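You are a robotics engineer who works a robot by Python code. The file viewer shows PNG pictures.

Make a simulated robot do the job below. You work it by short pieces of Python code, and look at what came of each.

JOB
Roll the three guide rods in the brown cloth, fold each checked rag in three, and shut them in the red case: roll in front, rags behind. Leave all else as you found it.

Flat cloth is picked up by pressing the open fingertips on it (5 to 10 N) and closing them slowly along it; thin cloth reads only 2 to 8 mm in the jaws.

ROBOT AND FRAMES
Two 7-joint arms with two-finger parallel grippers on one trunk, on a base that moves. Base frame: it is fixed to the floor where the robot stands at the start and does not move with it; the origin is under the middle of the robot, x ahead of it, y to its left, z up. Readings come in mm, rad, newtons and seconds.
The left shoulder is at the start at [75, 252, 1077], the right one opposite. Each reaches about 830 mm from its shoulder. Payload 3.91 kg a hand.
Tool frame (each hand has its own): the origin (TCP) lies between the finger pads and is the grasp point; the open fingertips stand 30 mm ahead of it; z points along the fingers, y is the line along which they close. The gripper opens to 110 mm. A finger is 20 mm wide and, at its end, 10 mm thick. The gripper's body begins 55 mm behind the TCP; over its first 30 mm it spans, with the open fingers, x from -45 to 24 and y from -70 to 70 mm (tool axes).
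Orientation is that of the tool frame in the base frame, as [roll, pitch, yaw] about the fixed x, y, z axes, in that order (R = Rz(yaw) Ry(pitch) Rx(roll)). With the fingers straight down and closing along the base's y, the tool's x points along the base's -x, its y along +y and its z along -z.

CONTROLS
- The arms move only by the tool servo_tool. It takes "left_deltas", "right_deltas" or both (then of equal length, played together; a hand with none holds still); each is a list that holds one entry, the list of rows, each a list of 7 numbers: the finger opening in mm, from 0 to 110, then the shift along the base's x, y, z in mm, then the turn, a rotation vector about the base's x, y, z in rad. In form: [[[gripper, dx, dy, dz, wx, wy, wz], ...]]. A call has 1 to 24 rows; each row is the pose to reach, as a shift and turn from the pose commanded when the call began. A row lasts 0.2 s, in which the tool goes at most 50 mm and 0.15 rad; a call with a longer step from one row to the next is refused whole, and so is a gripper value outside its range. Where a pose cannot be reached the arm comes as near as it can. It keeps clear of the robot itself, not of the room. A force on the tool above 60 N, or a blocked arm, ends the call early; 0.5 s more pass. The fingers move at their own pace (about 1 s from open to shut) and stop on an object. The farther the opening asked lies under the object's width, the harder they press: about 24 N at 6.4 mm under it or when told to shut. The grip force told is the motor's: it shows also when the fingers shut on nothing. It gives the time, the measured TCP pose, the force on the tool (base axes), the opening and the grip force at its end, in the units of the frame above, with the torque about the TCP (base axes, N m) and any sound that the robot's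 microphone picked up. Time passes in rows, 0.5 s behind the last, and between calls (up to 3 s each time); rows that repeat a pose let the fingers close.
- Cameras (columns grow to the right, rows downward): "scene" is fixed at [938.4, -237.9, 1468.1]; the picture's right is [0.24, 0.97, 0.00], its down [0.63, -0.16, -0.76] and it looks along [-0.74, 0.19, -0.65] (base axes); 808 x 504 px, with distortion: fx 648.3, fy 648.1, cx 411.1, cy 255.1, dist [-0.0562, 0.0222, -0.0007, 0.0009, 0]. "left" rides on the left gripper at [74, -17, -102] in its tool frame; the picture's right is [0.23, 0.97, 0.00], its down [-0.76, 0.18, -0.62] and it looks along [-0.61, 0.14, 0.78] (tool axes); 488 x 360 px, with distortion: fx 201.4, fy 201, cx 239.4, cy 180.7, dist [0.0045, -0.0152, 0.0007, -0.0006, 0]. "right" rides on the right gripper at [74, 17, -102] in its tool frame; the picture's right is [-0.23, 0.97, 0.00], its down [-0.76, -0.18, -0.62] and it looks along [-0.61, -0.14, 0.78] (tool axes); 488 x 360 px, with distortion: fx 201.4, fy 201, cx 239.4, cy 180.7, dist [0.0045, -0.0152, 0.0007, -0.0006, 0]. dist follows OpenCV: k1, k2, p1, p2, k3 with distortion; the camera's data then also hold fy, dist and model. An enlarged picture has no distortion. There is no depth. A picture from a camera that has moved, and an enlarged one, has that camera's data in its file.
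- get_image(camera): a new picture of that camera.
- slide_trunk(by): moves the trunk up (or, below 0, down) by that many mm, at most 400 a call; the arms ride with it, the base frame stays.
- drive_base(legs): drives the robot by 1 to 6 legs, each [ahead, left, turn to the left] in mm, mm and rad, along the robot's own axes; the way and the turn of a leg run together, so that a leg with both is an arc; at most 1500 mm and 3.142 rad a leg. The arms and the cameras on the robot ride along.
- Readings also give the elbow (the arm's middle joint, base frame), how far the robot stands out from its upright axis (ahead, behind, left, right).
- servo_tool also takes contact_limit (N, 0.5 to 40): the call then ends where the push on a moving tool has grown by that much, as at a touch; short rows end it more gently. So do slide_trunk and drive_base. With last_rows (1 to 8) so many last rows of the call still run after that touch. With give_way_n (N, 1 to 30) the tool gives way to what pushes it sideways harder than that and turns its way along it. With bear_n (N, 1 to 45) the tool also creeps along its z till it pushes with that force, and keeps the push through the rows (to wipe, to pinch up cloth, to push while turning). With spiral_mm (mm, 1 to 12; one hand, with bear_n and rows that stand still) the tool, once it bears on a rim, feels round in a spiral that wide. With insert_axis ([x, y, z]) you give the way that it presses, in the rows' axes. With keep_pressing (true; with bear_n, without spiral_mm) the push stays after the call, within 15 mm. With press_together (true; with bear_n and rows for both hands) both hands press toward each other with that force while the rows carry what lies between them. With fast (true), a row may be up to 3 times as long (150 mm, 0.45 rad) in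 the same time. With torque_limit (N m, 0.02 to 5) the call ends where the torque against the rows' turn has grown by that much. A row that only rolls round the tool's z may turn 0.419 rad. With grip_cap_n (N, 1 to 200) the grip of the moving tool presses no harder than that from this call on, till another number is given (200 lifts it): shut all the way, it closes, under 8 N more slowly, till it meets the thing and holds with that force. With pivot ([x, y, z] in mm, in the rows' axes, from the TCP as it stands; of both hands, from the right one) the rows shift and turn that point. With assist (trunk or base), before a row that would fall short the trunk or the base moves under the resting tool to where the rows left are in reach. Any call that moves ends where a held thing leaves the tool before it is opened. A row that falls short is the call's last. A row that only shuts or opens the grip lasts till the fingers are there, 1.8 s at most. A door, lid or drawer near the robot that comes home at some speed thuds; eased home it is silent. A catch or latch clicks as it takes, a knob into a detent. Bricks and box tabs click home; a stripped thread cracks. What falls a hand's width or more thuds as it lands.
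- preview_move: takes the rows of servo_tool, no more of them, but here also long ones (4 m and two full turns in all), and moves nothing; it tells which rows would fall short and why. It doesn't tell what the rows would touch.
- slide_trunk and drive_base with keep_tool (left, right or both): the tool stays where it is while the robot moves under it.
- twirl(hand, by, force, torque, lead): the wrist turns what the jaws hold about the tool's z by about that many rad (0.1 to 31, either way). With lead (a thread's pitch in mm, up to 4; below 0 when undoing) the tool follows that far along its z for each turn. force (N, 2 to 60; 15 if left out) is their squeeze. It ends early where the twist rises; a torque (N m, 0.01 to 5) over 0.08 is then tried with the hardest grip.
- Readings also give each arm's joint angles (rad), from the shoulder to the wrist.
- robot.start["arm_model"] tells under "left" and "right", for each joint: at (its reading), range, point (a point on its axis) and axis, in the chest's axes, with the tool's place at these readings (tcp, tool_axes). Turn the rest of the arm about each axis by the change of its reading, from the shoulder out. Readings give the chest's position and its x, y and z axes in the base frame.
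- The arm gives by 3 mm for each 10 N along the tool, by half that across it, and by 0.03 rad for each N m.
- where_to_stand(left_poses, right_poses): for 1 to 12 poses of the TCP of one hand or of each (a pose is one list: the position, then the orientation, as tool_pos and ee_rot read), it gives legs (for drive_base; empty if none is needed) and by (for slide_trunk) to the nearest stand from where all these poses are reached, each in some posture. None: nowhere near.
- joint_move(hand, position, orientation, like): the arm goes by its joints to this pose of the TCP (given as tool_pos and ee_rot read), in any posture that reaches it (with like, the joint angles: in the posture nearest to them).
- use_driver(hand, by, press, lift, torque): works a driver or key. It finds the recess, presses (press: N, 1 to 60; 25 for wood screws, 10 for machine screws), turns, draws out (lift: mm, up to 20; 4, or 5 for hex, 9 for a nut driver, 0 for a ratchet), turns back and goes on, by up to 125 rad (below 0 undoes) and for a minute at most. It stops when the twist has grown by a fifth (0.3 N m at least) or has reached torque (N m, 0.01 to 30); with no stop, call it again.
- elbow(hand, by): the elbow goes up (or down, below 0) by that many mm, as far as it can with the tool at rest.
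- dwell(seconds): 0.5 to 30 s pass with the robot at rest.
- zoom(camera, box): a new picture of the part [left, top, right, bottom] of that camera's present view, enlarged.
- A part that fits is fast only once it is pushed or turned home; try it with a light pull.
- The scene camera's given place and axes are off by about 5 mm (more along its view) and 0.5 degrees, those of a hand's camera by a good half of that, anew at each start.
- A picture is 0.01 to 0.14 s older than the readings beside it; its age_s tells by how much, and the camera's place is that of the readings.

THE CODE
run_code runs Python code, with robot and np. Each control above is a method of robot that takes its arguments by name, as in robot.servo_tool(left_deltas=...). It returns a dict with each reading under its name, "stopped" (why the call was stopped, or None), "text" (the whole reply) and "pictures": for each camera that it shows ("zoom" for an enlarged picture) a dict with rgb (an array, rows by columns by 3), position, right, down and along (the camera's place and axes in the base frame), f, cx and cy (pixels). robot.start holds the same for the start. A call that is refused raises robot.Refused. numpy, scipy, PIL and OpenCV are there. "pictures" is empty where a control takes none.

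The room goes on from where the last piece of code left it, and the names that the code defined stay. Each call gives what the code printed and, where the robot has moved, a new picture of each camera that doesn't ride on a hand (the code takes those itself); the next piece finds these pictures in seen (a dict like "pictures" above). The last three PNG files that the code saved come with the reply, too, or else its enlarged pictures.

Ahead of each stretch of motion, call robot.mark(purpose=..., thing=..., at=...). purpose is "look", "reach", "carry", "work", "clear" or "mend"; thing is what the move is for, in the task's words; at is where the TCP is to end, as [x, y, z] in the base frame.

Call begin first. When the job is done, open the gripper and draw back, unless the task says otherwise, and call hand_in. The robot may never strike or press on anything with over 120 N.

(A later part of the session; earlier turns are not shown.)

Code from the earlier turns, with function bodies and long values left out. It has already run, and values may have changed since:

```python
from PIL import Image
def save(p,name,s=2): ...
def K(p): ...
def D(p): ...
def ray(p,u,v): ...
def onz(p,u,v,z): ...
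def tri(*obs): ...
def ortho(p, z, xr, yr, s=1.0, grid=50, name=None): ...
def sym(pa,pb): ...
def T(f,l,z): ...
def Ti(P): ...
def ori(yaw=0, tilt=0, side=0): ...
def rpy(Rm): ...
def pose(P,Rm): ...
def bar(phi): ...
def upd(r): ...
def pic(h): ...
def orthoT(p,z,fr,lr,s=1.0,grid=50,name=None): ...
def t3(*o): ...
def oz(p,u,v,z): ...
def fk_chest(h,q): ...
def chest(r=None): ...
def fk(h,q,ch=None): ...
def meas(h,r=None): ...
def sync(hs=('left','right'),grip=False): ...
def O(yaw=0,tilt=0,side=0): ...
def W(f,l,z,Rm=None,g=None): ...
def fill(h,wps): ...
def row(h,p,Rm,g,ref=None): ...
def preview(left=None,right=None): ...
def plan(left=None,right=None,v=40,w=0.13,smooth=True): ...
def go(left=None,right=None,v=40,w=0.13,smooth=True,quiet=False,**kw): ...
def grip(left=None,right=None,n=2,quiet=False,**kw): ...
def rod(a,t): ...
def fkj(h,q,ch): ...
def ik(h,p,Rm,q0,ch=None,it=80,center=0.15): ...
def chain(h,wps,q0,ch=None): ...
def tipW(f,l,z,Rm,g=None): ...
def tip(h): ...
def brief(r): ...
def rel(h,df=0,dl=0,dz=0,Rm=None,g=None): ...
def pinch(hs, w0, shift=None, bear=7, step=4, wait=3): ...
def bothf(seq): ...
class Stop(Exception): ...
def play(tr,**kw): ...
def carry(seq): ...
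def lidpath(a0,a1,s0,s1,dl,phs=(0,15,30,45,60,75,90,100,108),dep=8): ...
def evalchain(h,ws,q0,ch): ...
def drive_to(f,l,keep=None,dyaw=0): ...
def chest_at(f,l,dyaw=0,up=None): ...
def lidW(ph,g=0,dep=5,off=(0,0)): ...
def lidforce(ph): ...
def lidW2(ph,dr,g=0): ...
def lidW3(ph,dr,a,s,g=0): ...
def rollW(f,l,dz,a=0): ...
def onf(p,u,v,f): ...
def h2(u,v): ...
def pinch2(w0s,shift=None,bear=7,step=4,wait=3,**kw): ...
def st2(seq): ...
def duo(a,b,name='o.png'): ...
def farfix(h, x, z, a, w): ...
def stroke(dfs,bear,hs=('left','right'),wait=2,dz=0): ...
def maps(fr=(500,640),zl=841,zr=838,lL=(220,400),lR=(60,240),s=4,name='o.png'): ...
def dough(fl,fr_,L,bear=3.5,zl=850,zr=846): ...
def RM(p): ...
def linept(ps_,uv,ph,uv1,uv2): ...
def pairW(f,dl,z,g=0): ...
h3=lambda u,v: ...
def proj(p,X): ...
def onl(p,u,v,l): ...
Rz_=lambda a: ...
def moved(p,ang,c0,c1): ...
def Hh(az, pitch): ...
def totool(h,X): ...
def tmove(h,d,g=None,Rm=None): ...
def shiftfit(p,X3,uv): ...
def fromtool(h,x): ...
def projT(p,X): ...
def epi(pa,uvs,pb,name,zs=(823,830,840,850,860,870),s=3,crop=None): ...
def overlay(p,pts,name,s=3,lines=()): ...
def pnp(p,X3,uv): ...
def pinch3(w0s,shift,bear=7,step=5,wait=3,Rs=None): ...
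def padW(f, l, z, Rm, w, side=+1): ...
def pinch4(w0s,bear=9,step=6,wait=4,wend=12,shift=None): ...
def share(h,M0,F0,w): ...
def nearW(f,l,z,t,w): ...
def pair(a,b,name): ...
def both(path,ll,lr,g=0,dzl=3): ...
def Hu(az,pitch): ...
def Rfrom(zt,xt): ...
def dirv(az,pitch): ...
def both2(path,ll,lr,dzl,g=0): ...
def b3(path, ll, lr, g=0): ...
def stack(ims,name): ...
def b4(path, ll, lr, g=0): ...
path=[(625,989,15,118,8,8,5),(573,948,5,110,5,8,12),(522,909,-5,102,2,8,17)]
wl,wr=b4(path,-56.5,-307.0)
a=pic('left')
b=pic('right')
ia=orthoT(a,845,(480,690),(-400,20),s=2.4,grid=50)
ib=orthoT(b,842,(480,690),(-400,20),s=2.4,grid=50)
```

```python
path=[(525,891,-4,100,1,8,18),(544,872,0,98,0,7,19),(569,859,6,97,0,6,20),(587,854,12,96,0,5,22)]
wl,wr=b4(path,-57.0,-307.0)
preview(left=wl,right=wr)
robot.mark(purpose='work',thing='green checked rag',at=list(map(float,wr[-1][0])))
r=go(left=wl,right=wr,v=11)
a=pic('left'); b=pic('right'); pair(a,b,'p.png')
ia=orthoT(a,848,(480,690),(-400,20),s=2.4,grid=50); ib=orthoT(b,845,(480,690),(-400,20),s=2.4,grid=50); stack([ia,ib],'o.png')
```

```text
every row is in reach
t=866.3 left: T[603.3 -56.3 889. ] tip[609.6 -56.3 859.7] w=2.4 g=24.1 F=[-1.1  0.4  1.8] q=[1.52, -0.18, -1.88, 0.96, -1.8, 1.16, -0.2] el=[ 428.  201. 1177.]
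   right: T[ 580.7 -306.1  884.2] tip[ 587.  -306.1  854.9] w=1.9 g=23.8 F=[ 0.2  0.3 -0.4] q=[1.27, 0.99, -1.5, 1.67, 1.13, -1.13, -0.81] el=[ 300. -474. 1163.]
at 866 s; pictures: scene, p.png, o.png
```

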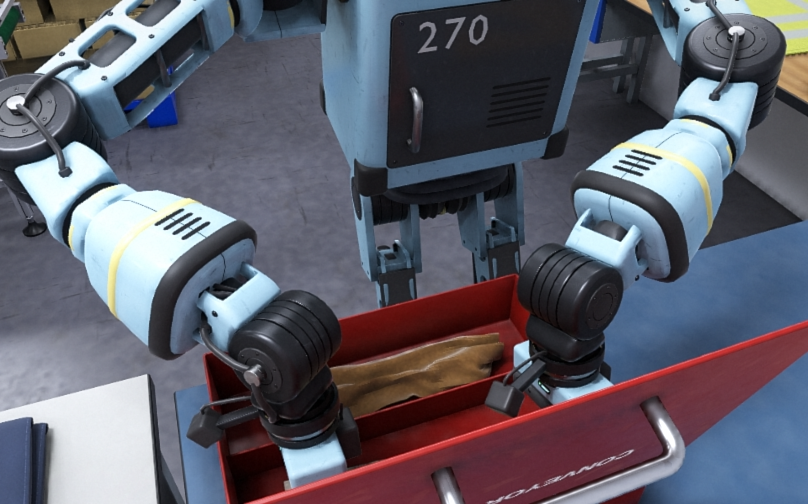

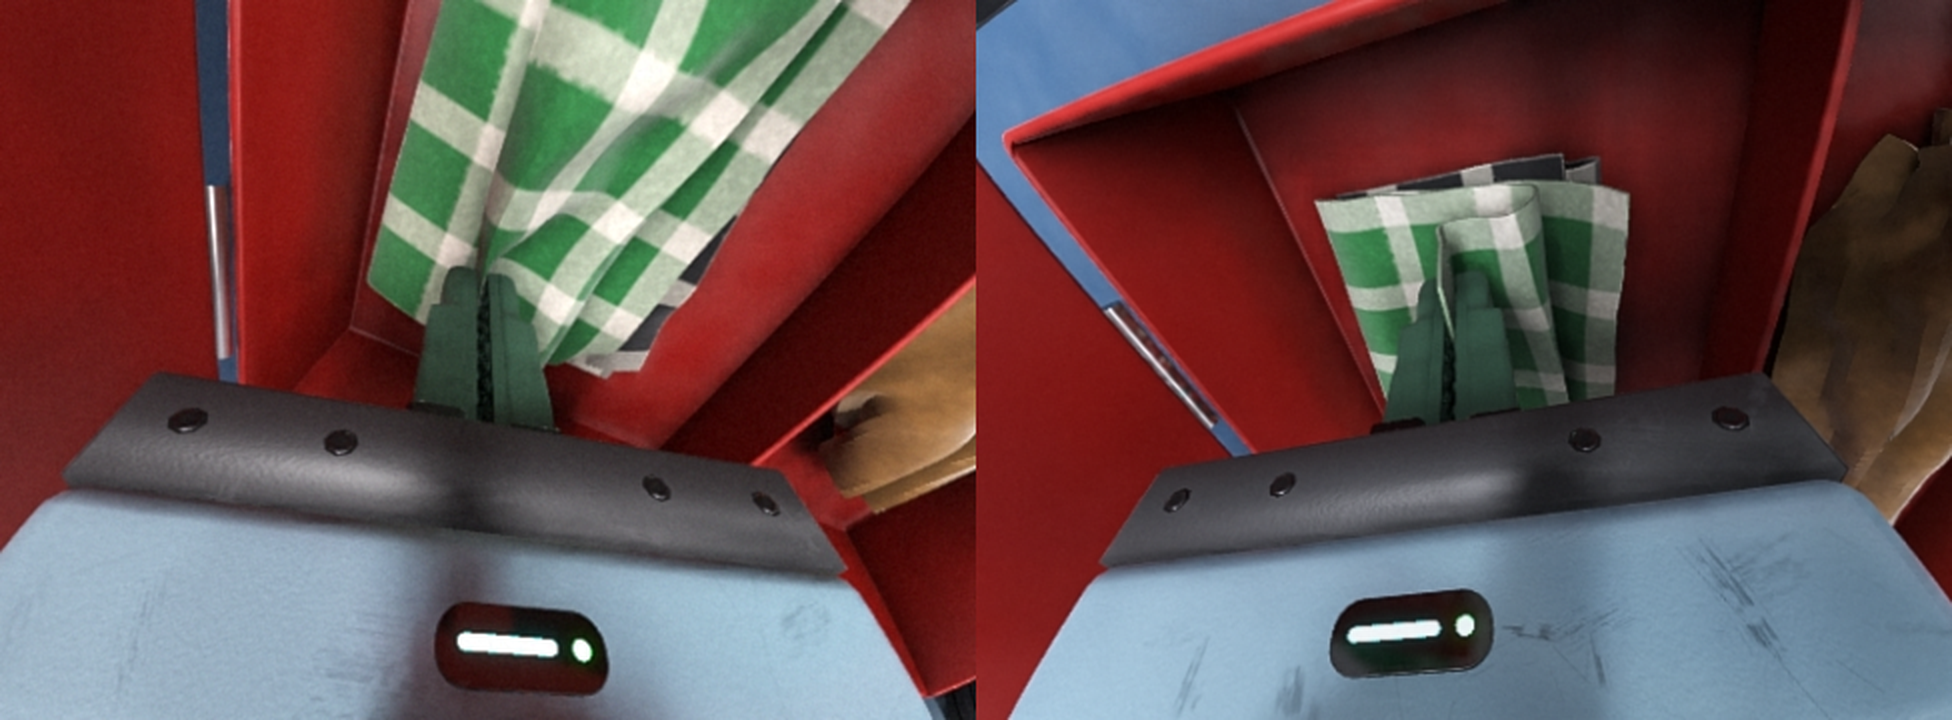

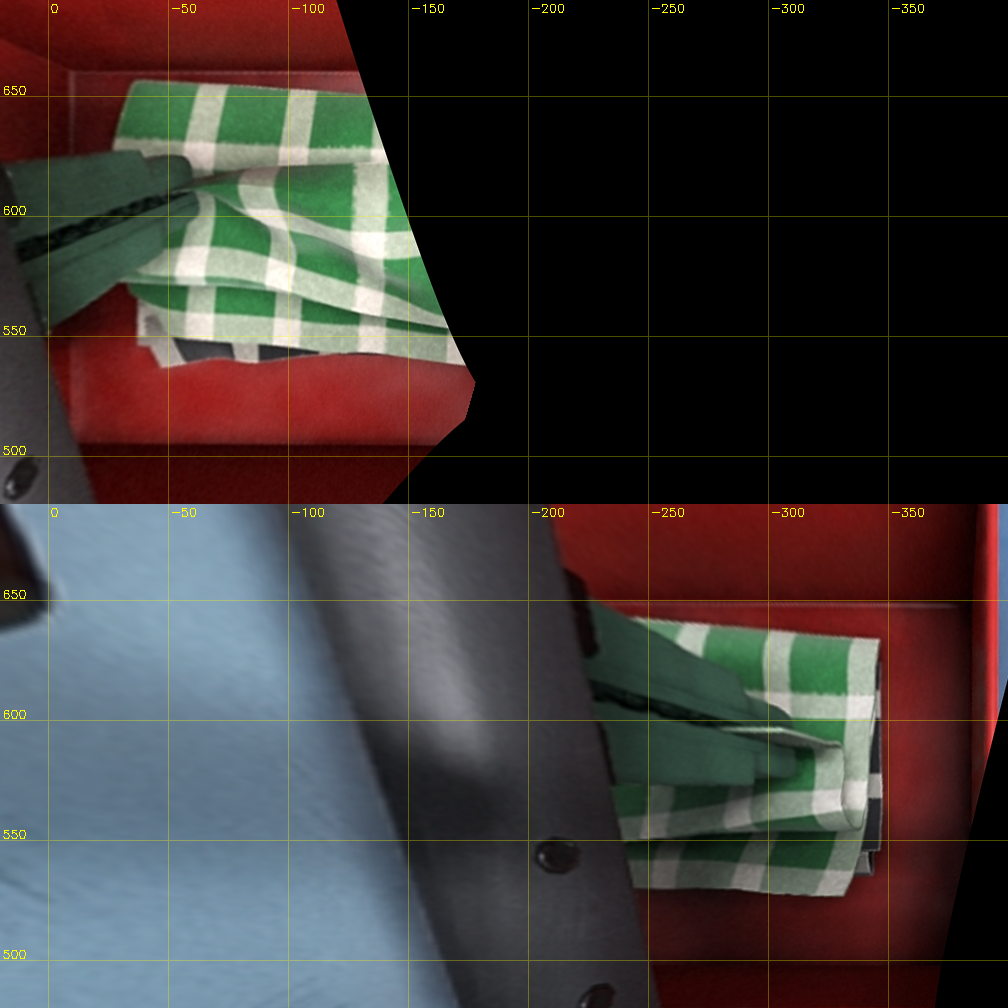

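```python
z1=robot.zoom(camera='right',box=[150,60,340,200])['pictures']['zoom']; save(z1,'z1.png',2)
z2=robot.zoom(camera='left',box=[170,0,450,205])['pictures']['zoom']; save(z2,'z2.png',2)
print(z1['rgb'].shape)
```

```text
(360, 488, 3)
at 866 s; pictures: z1.png, z2.png
```

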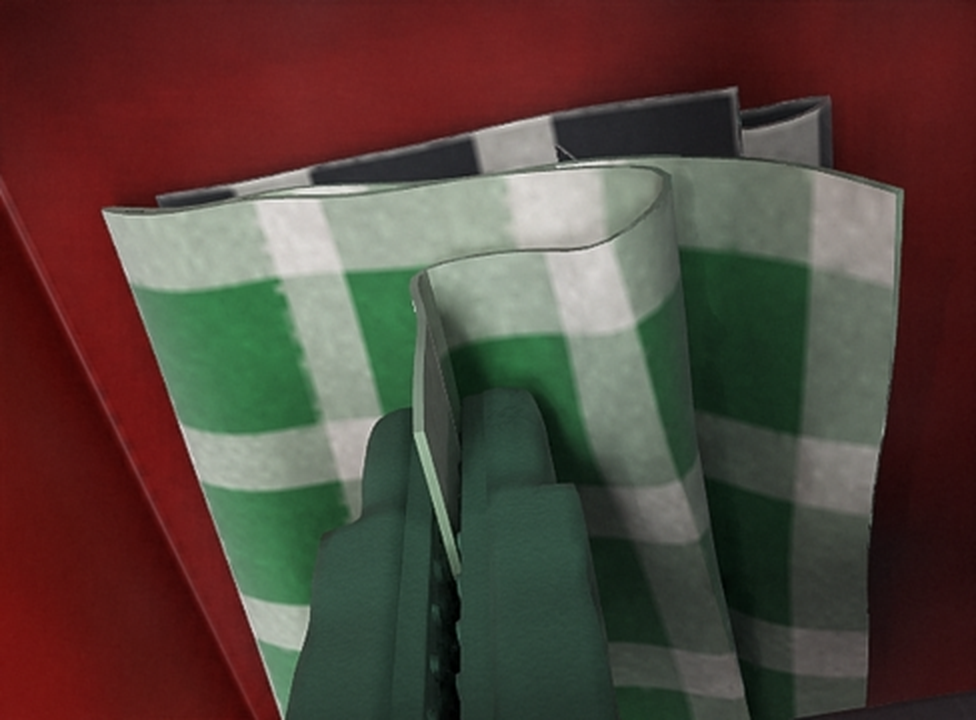

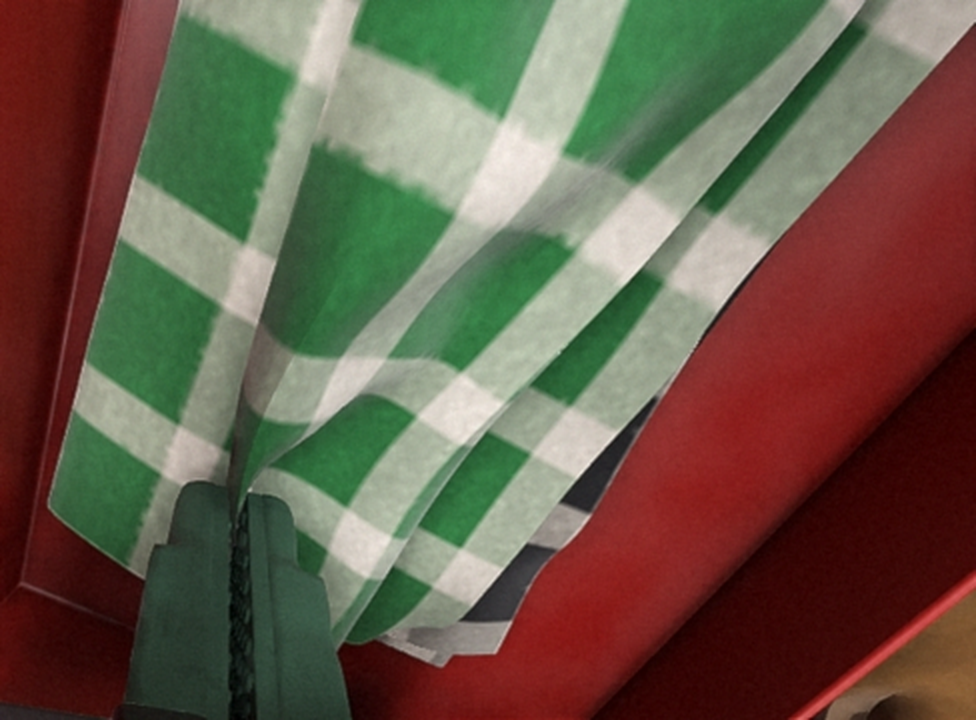

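```python
path=[(566,866,8,98,0,6,21),(538,902,0,102,2,7,20),(518,942,-6,106,3,8,19),(511,957,-8,108,3,8,19)]
wl,wr=b4(path,-57.0,-307.0)
preview(left=wl,right=wr)
robot.mark(purpose='mend',thing='green checked rag',at=list(map(float,wr[-1][0])))
r=go(left=wl,right=wr,v=12)
a=pic('left'); b=pic('right'); pair(a,b,'p.png')
ia=orthoT(a,845,(480,690),(-400,20),s=2.4,grid=50); ib=orthoT(b,842,(480,690),(-400,20),s=2.4,grid=50); stack([ia,ib],'o.png')
```

```text
every row is in reach
t=869.0 left: T[535.  -57.3 994.7] tip[530.9 -55.7 965. ] w=2.4 g=23.8 F=[-0.9  0.5  1.5] q=[1.65, -0.14, -1.69, 1.1, -1.48, 1.53, -0.01] el=[ 438.  213. 1224.]
   right: T[ 515.7 -306.8  986.7] tip[ 511.4 -306.9  957. ] w=1.9 g=23.9 F=[ 0.3  0.5 -0.7] q=[1.45, 1.06, -1.45, 1.79, 1.5, -1.59, -0.84] el=[ 295. -489. 1206.]
at 869 s; pictures: scene, p.png, o.png
```

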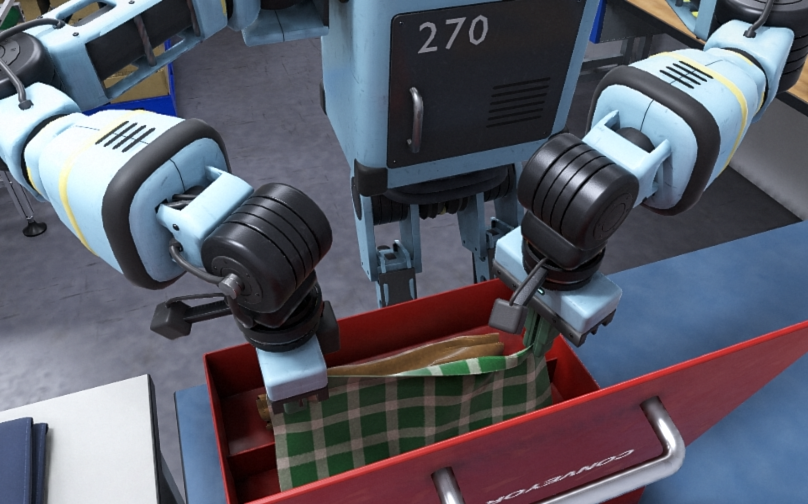

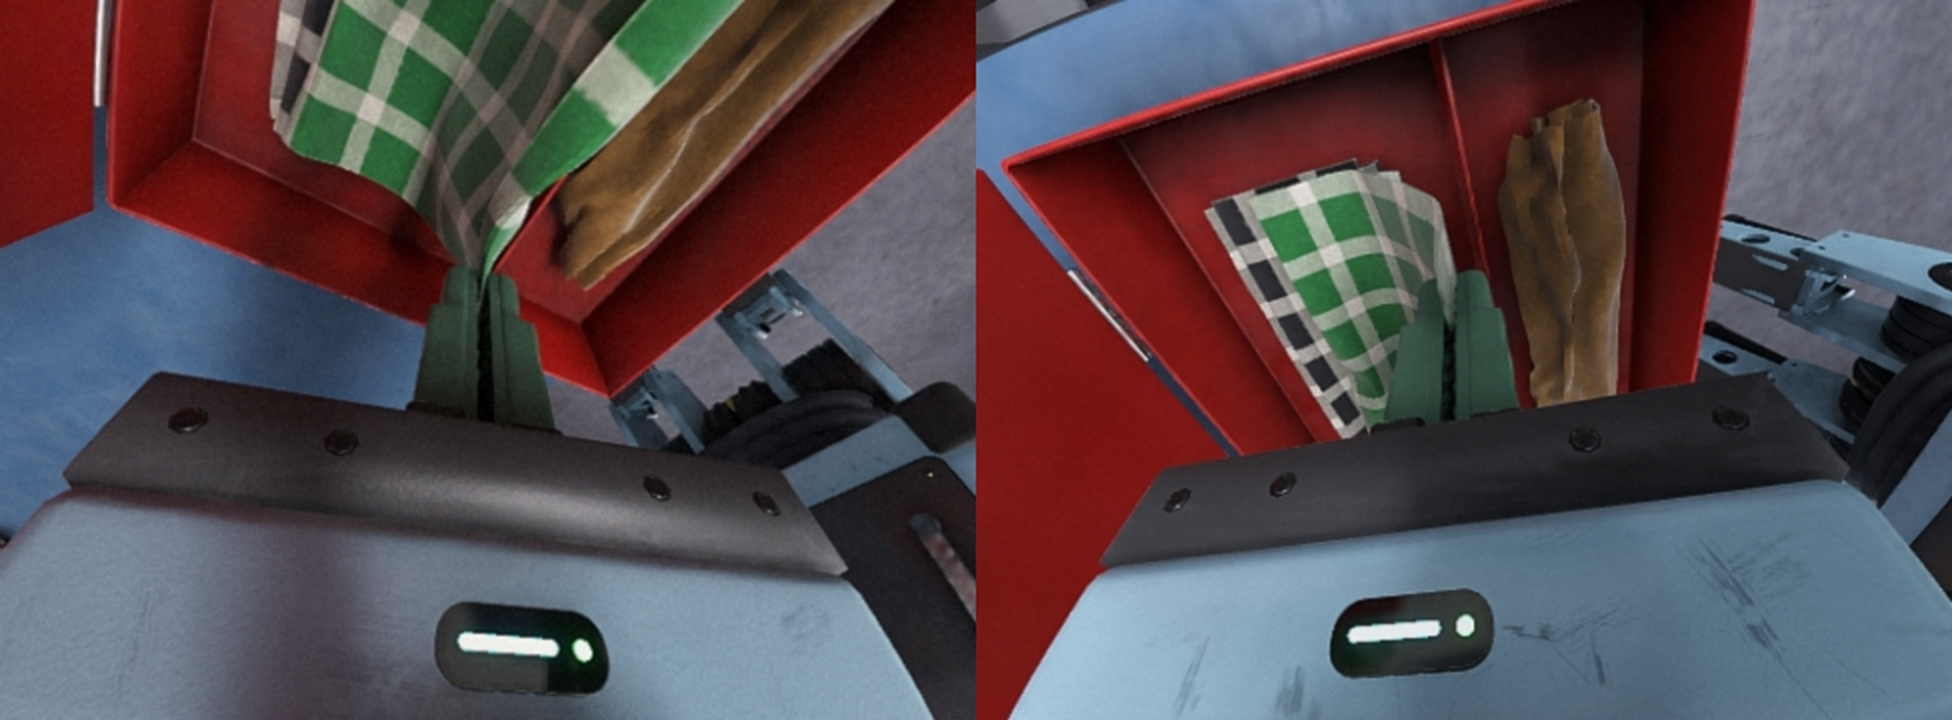

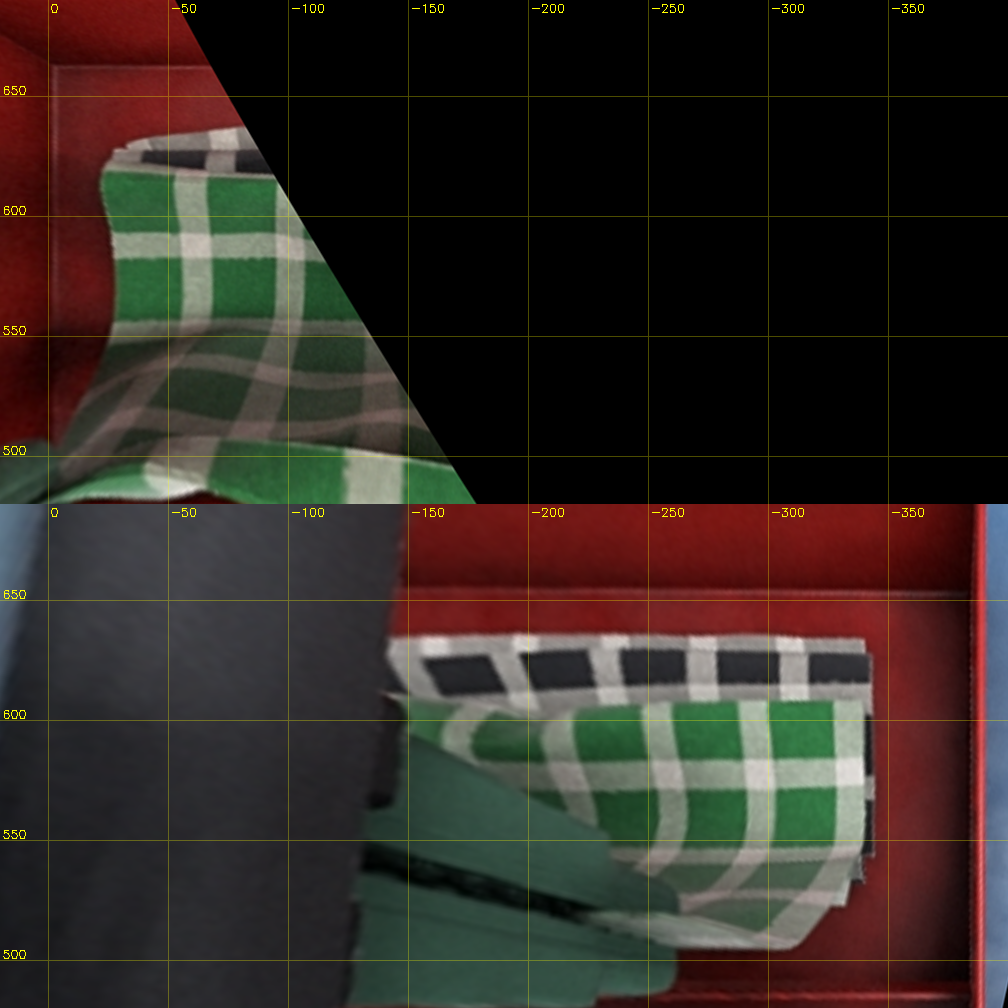

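```python
path=[(570,1000,5,114,6,8,12),(610,1020,14,120,8,8,6),(635,1021,18,122,8,8,3),(610,1002,13,118,8,7,6),(558,960,4,110,5,5,13),(522,927,-4,103,2,4,17),(517,916,-5,102,2,5,18)]
wl,wr=b4(path,-56.5,-307.0)
preview(left=wl,right=wr)
robot.mark(purpose='mend',thing='green checked rag',at=list(map(float,wr[-1][0])))
r=go(left=wl,right=wr,v=13)
a=pic('left'); b=pic('right'); pair(a,b,'p.png')
ia=orthoT(a,845,(480,690),(-400,20),s=2.4,grid=50); ib=orthoT(b,842,(480,690),(-400,20),s=2.4,grid=50); stack([ia,ib],'o.png')
```

```text
every row is in reach
t=874.7 left: T[538.2 -56.7 951.2] tip[535.6 -55.8 921.3] w=2.4 g=24.3 F=[-0.9  0.3  1.8] q=[1.58, -0.14, -1.75, 1.11, -1.55, 1.43, -0.11] el=[ 436.  215. 1204.]
   right: T[ 520.1 -306.5  945.8] tip[ 517.5 -306.6  915.9] w=1.9 g=24.5 F=[ 0.   0.3 -0.3] q=[1.36, 1.04, -1.45, 1.78, 1.41, -1.48, -0.84] el=[ 293. -487. 1189.]
at 875 s; pictures: scene, p.png, o.png
```

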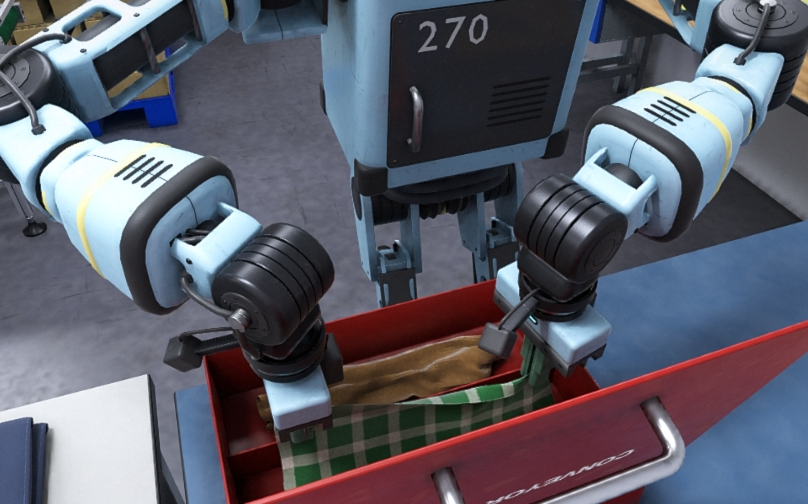

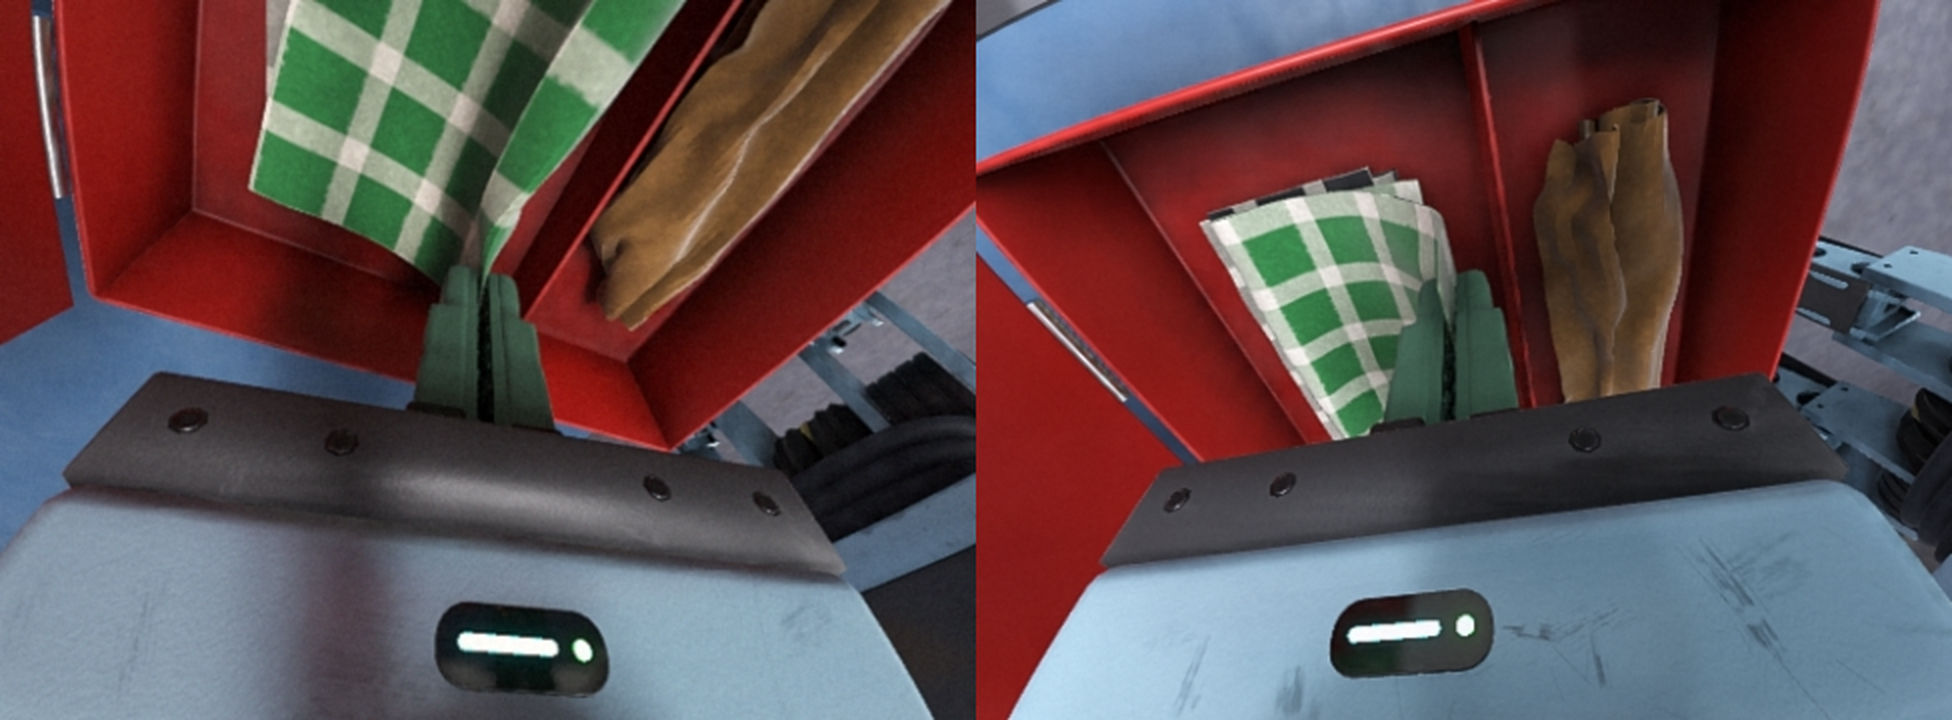

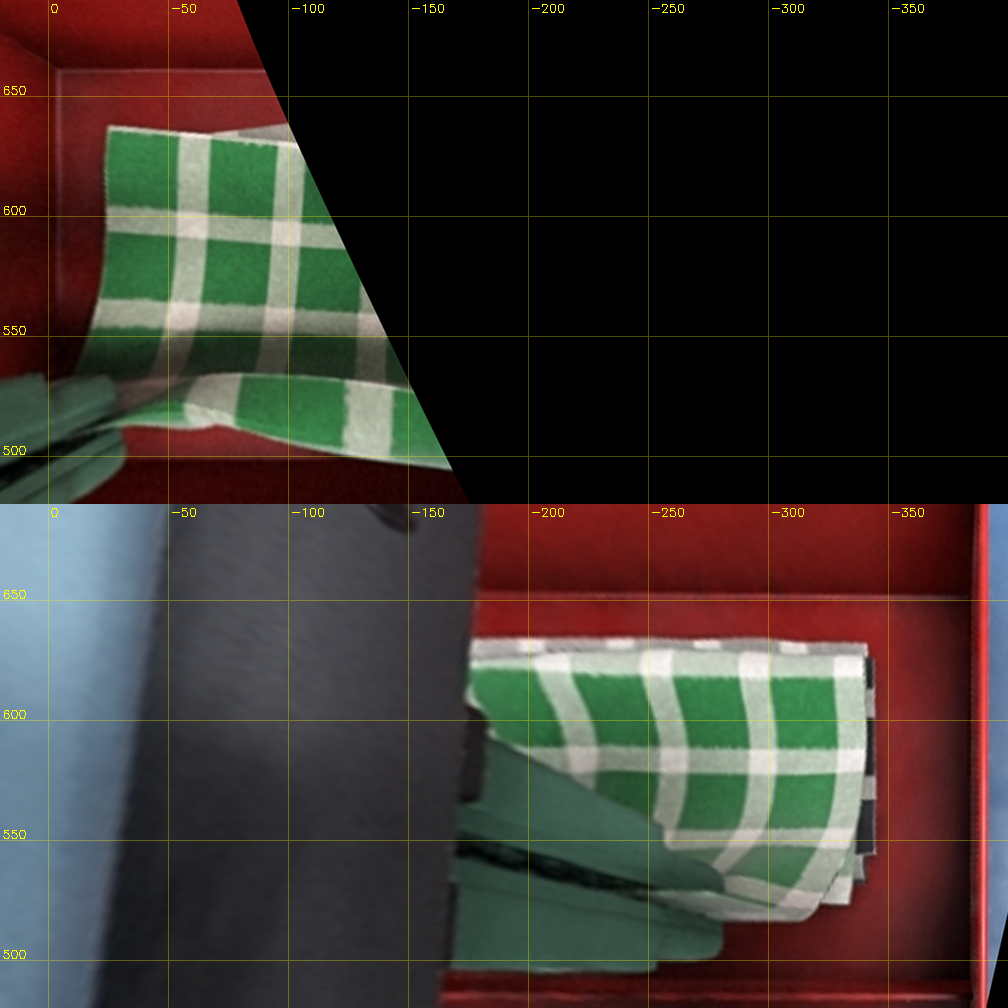

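```python
path=[(519,898,-4,100,1,6,18),(537,876,0,98,0,6,18),(561,860,6,96,0,6,18),(577,854,12,95,0,5,19)]
wl,wr=b4(path,-56.5,-307.0)
robot.mark(purpose='work',thing='green checked rag',at=list(map(float,wr[-1][0])))
r=go(left=wl,right=wr,v=11)
a=pic('left'); b=pic('right'); pair(a,b,'p.png')
ia=orthoT(a,848,(480,690),(-400,20),s=2.4,grid=50); ib=orthoT(b,845,(480,690),(-400,20),s=2.4,grid=50); stack([ia,ib],'o.png')
```

```text
t=876.8 left: T[590.6 -56.2 888.4] tip[596.9 -56.3 859. ] w=2.4 g=24.1 F=[-1.2  0.3  1.5] q=[1.52, -0.16, -1.88, 1.03, -1.82, 1.17, -0.17] el=[ 430.  208. 1179.]
   right: T[ 571.4 -307.3  883.4] tip[ 577.6 -307.3  854. ] w=1.9 g=23.8 F=[ 0.2 -0.2 -0.4] q=[1.26, 1.0, -1.5, 1.7, 1.13, -1.13, -0.8] el=[ 294. -479. 1164.]
at 877 s; pictures: scene, p.png, o.png
```

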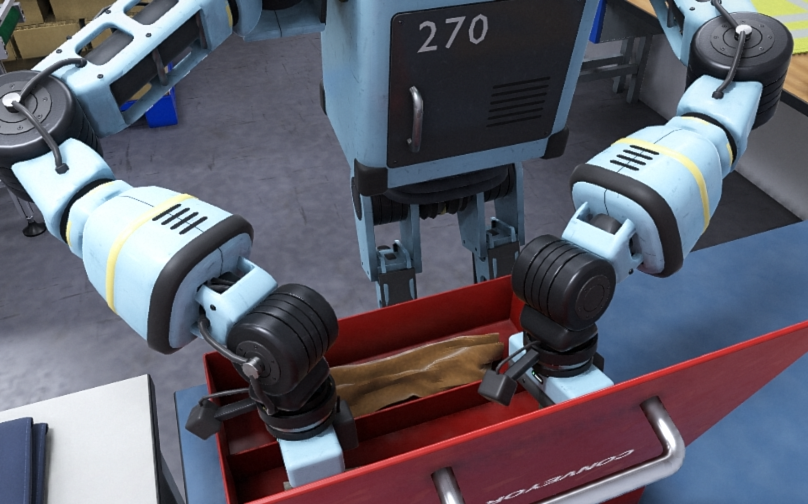

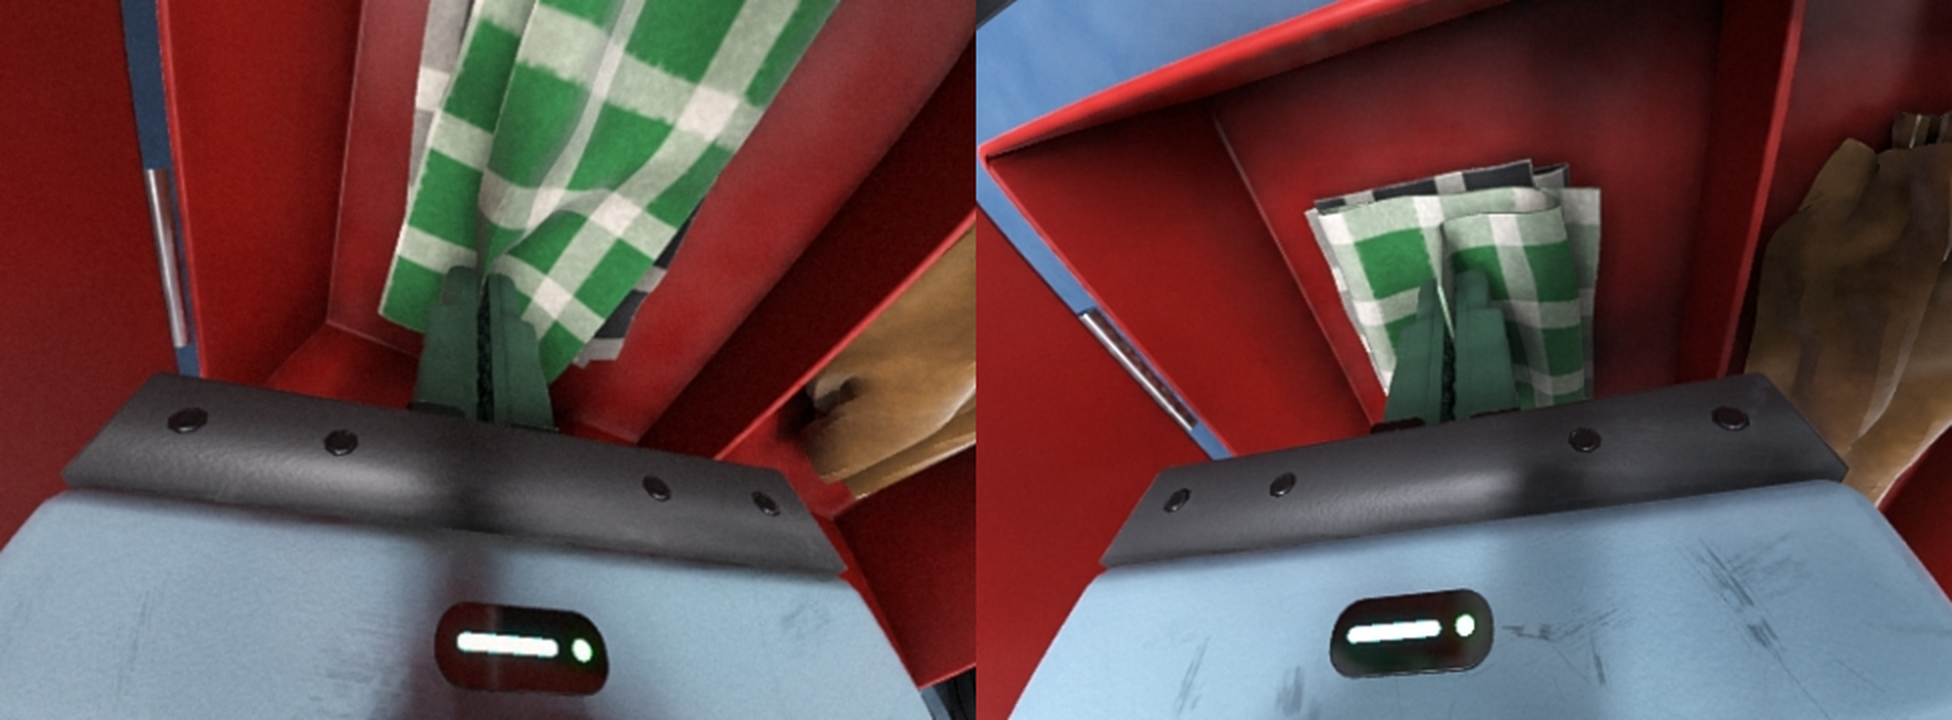

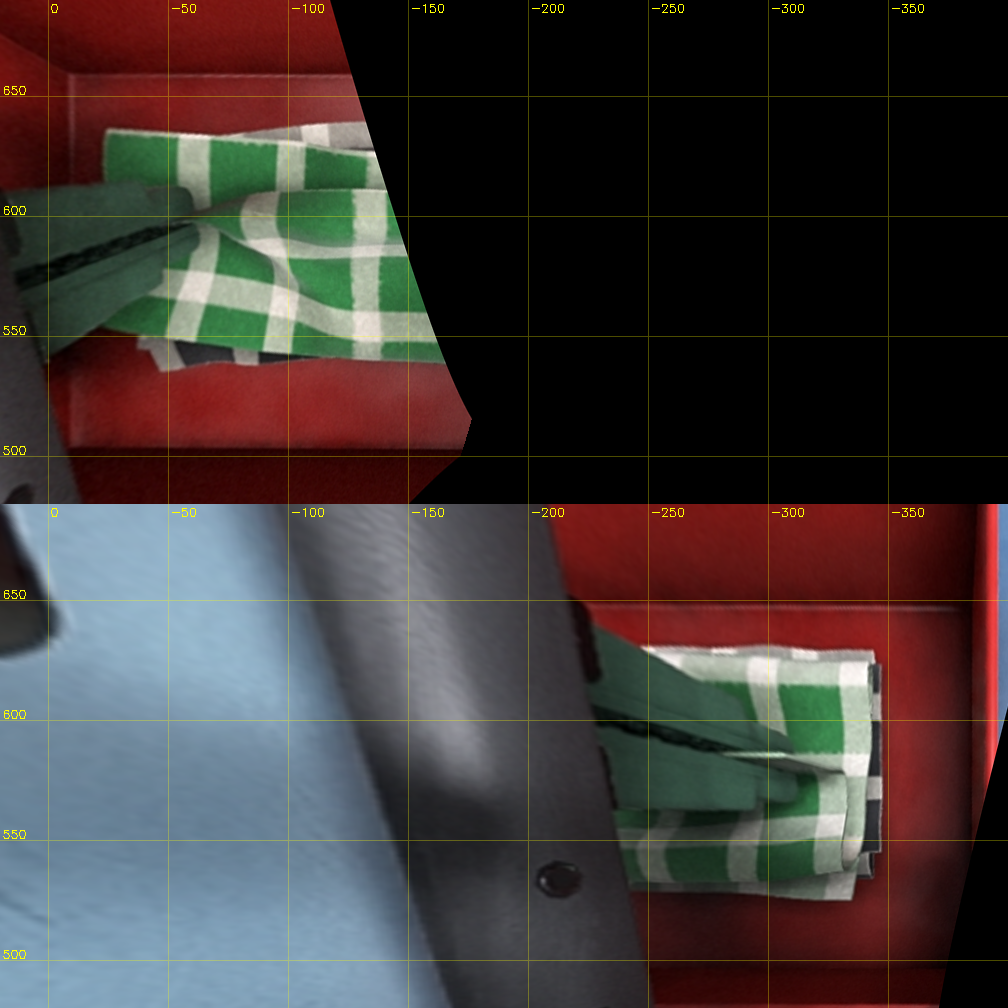

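```python
robot.mark(purpose='clear',thing='green checked rag',at=list(map(float,T(612,-307,900))))
Lw=[tipW(605,-56.5,861,O(95,14,0),22)]; Rw=[tipW(581,-307,858,O(90,12,0),10)]
tr={'left':[Lw[0]]*3,'right':[Rw[0]]*3}
r=play(tr); brief(r)
a=pic('left'); b=pic('right'); pair(a,b,'p.png')
```

```text
t=877.8 left: T[598.3 -55.6 890.6] tip[605.6 -55.5 861.5] w=22.4 g=0.0 F=[-1.2  0.2  1.7] q=[1.52, -0.17, -1.9, 1.03, -1.85, 1.15, -0.15] el=[ 430.  206. 1181.]
   right: T[ 575.1 -306.5  887.7] tip[ 581.2 -306.5  858.3] w=10.0 g=0.0 F=[ 0.1 -0.1 -0.5] q=[1.26, 1.0, -1.49, 1.69, 1.14, -1.14, -0.8] el=[ 296. -477. 1165.]
at 878 s; pictures: scene, p.png
```

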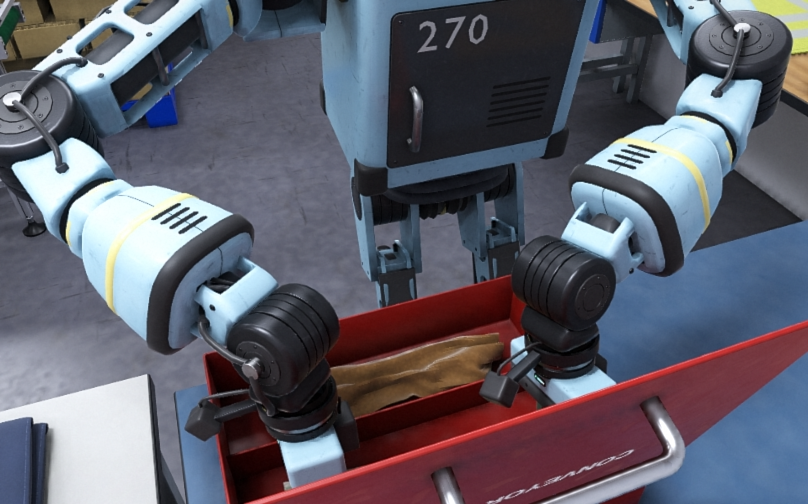

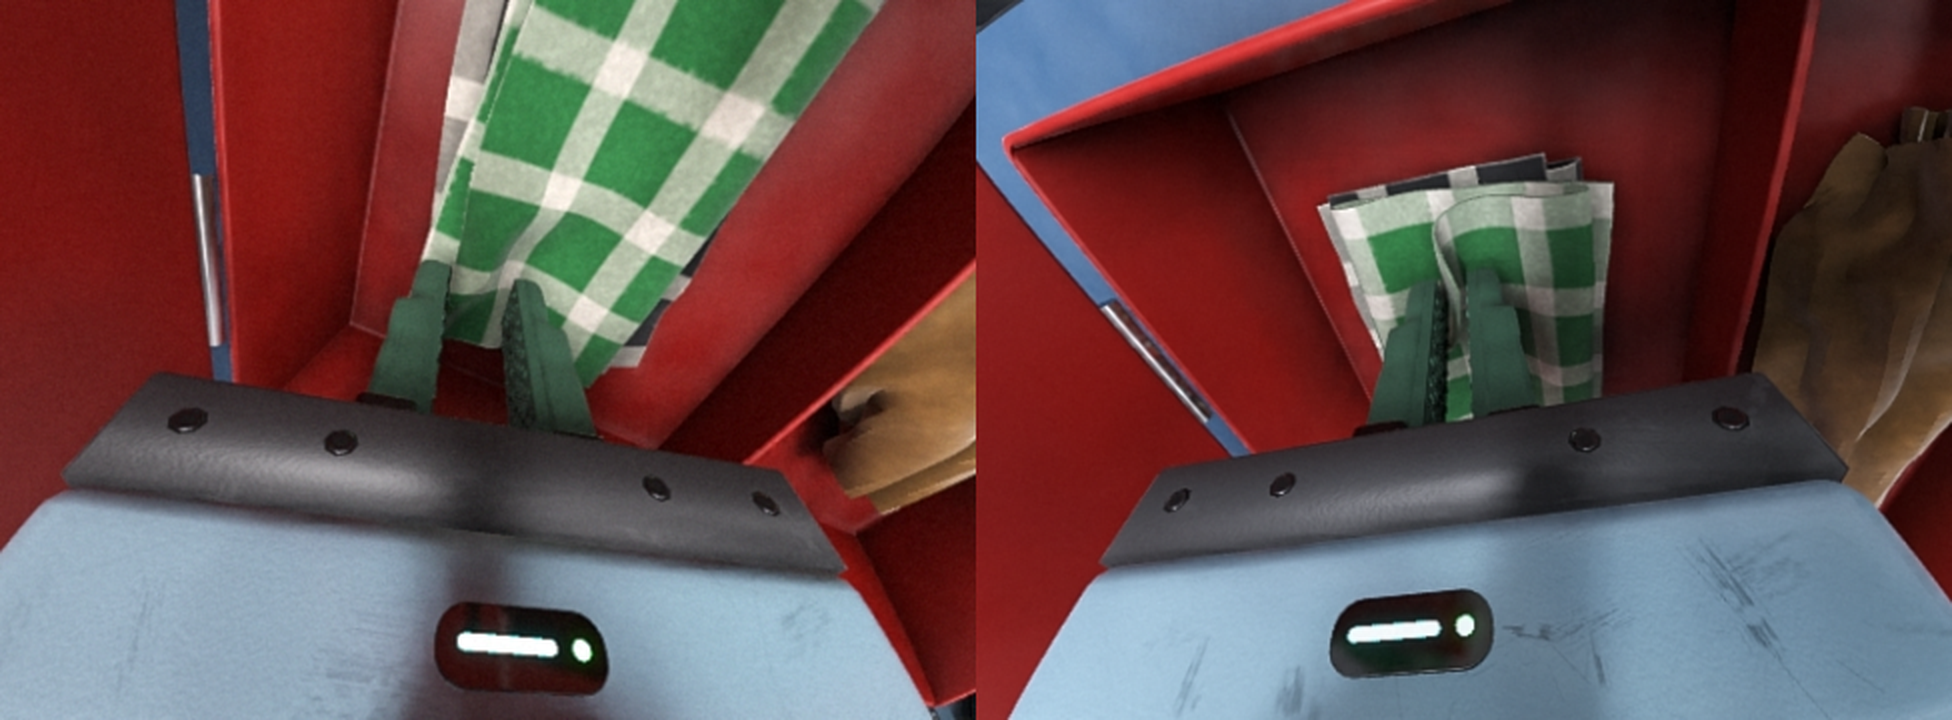

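```python
wl=[tipW(604,-56.5,874,O(95,14,0),24),tipW(601,-57,895,O(94,15,0),24),tipW(596,-58,925,O(92,16,0),24),tipW(590,-60,960,O(90,16,0),24)]
wr=[tipW(600,-307,860,O(90,19,0),12),tipW(622,-307,863,O(90,26,0),12),tipW(629,-307,890,O(90,26,0),12),tipW(606,-300,950,O(90,18,0),12)]
preview(left=wl,right=wr)
r=go(left=wl,right=wr,v=[8,9,14,25])
a=pic('left'); b=pic('right'); pair(a,b,'p.png')
ia=orthoT(a,849,(480,690),(-400,20),s=2.4,grid=50); ib=orthoT(b,846,(480,690),(-400,20),s=2.4,grid=50); stack([ia,ib],'o.png')
```

```text
every row is in reach
t=880.3 left: T[582.3 -58.3 988.7] tip[590.5 -58.3 959.8] w=22.4 g=0.0 F=[-1.   0.4  1.5] q=[1.73, -0.1, -1.84, 1.28, -1.77, 1.27, -0.12] el=[ 443.  228. 1247.]
   right: T[ 596.5 -299.3  978.6] tip[ 605.8 -299.5  950.1] w=13.0 g=0.1 F=[ 0.   0.2 -0.8] q=[1.4, 1.04, -1.43, 1.81, 1.15, -1.25, -0.77] el=[ 295. -487. 1195.]
at 880 s; pictures: scene, p.png, o.png
```

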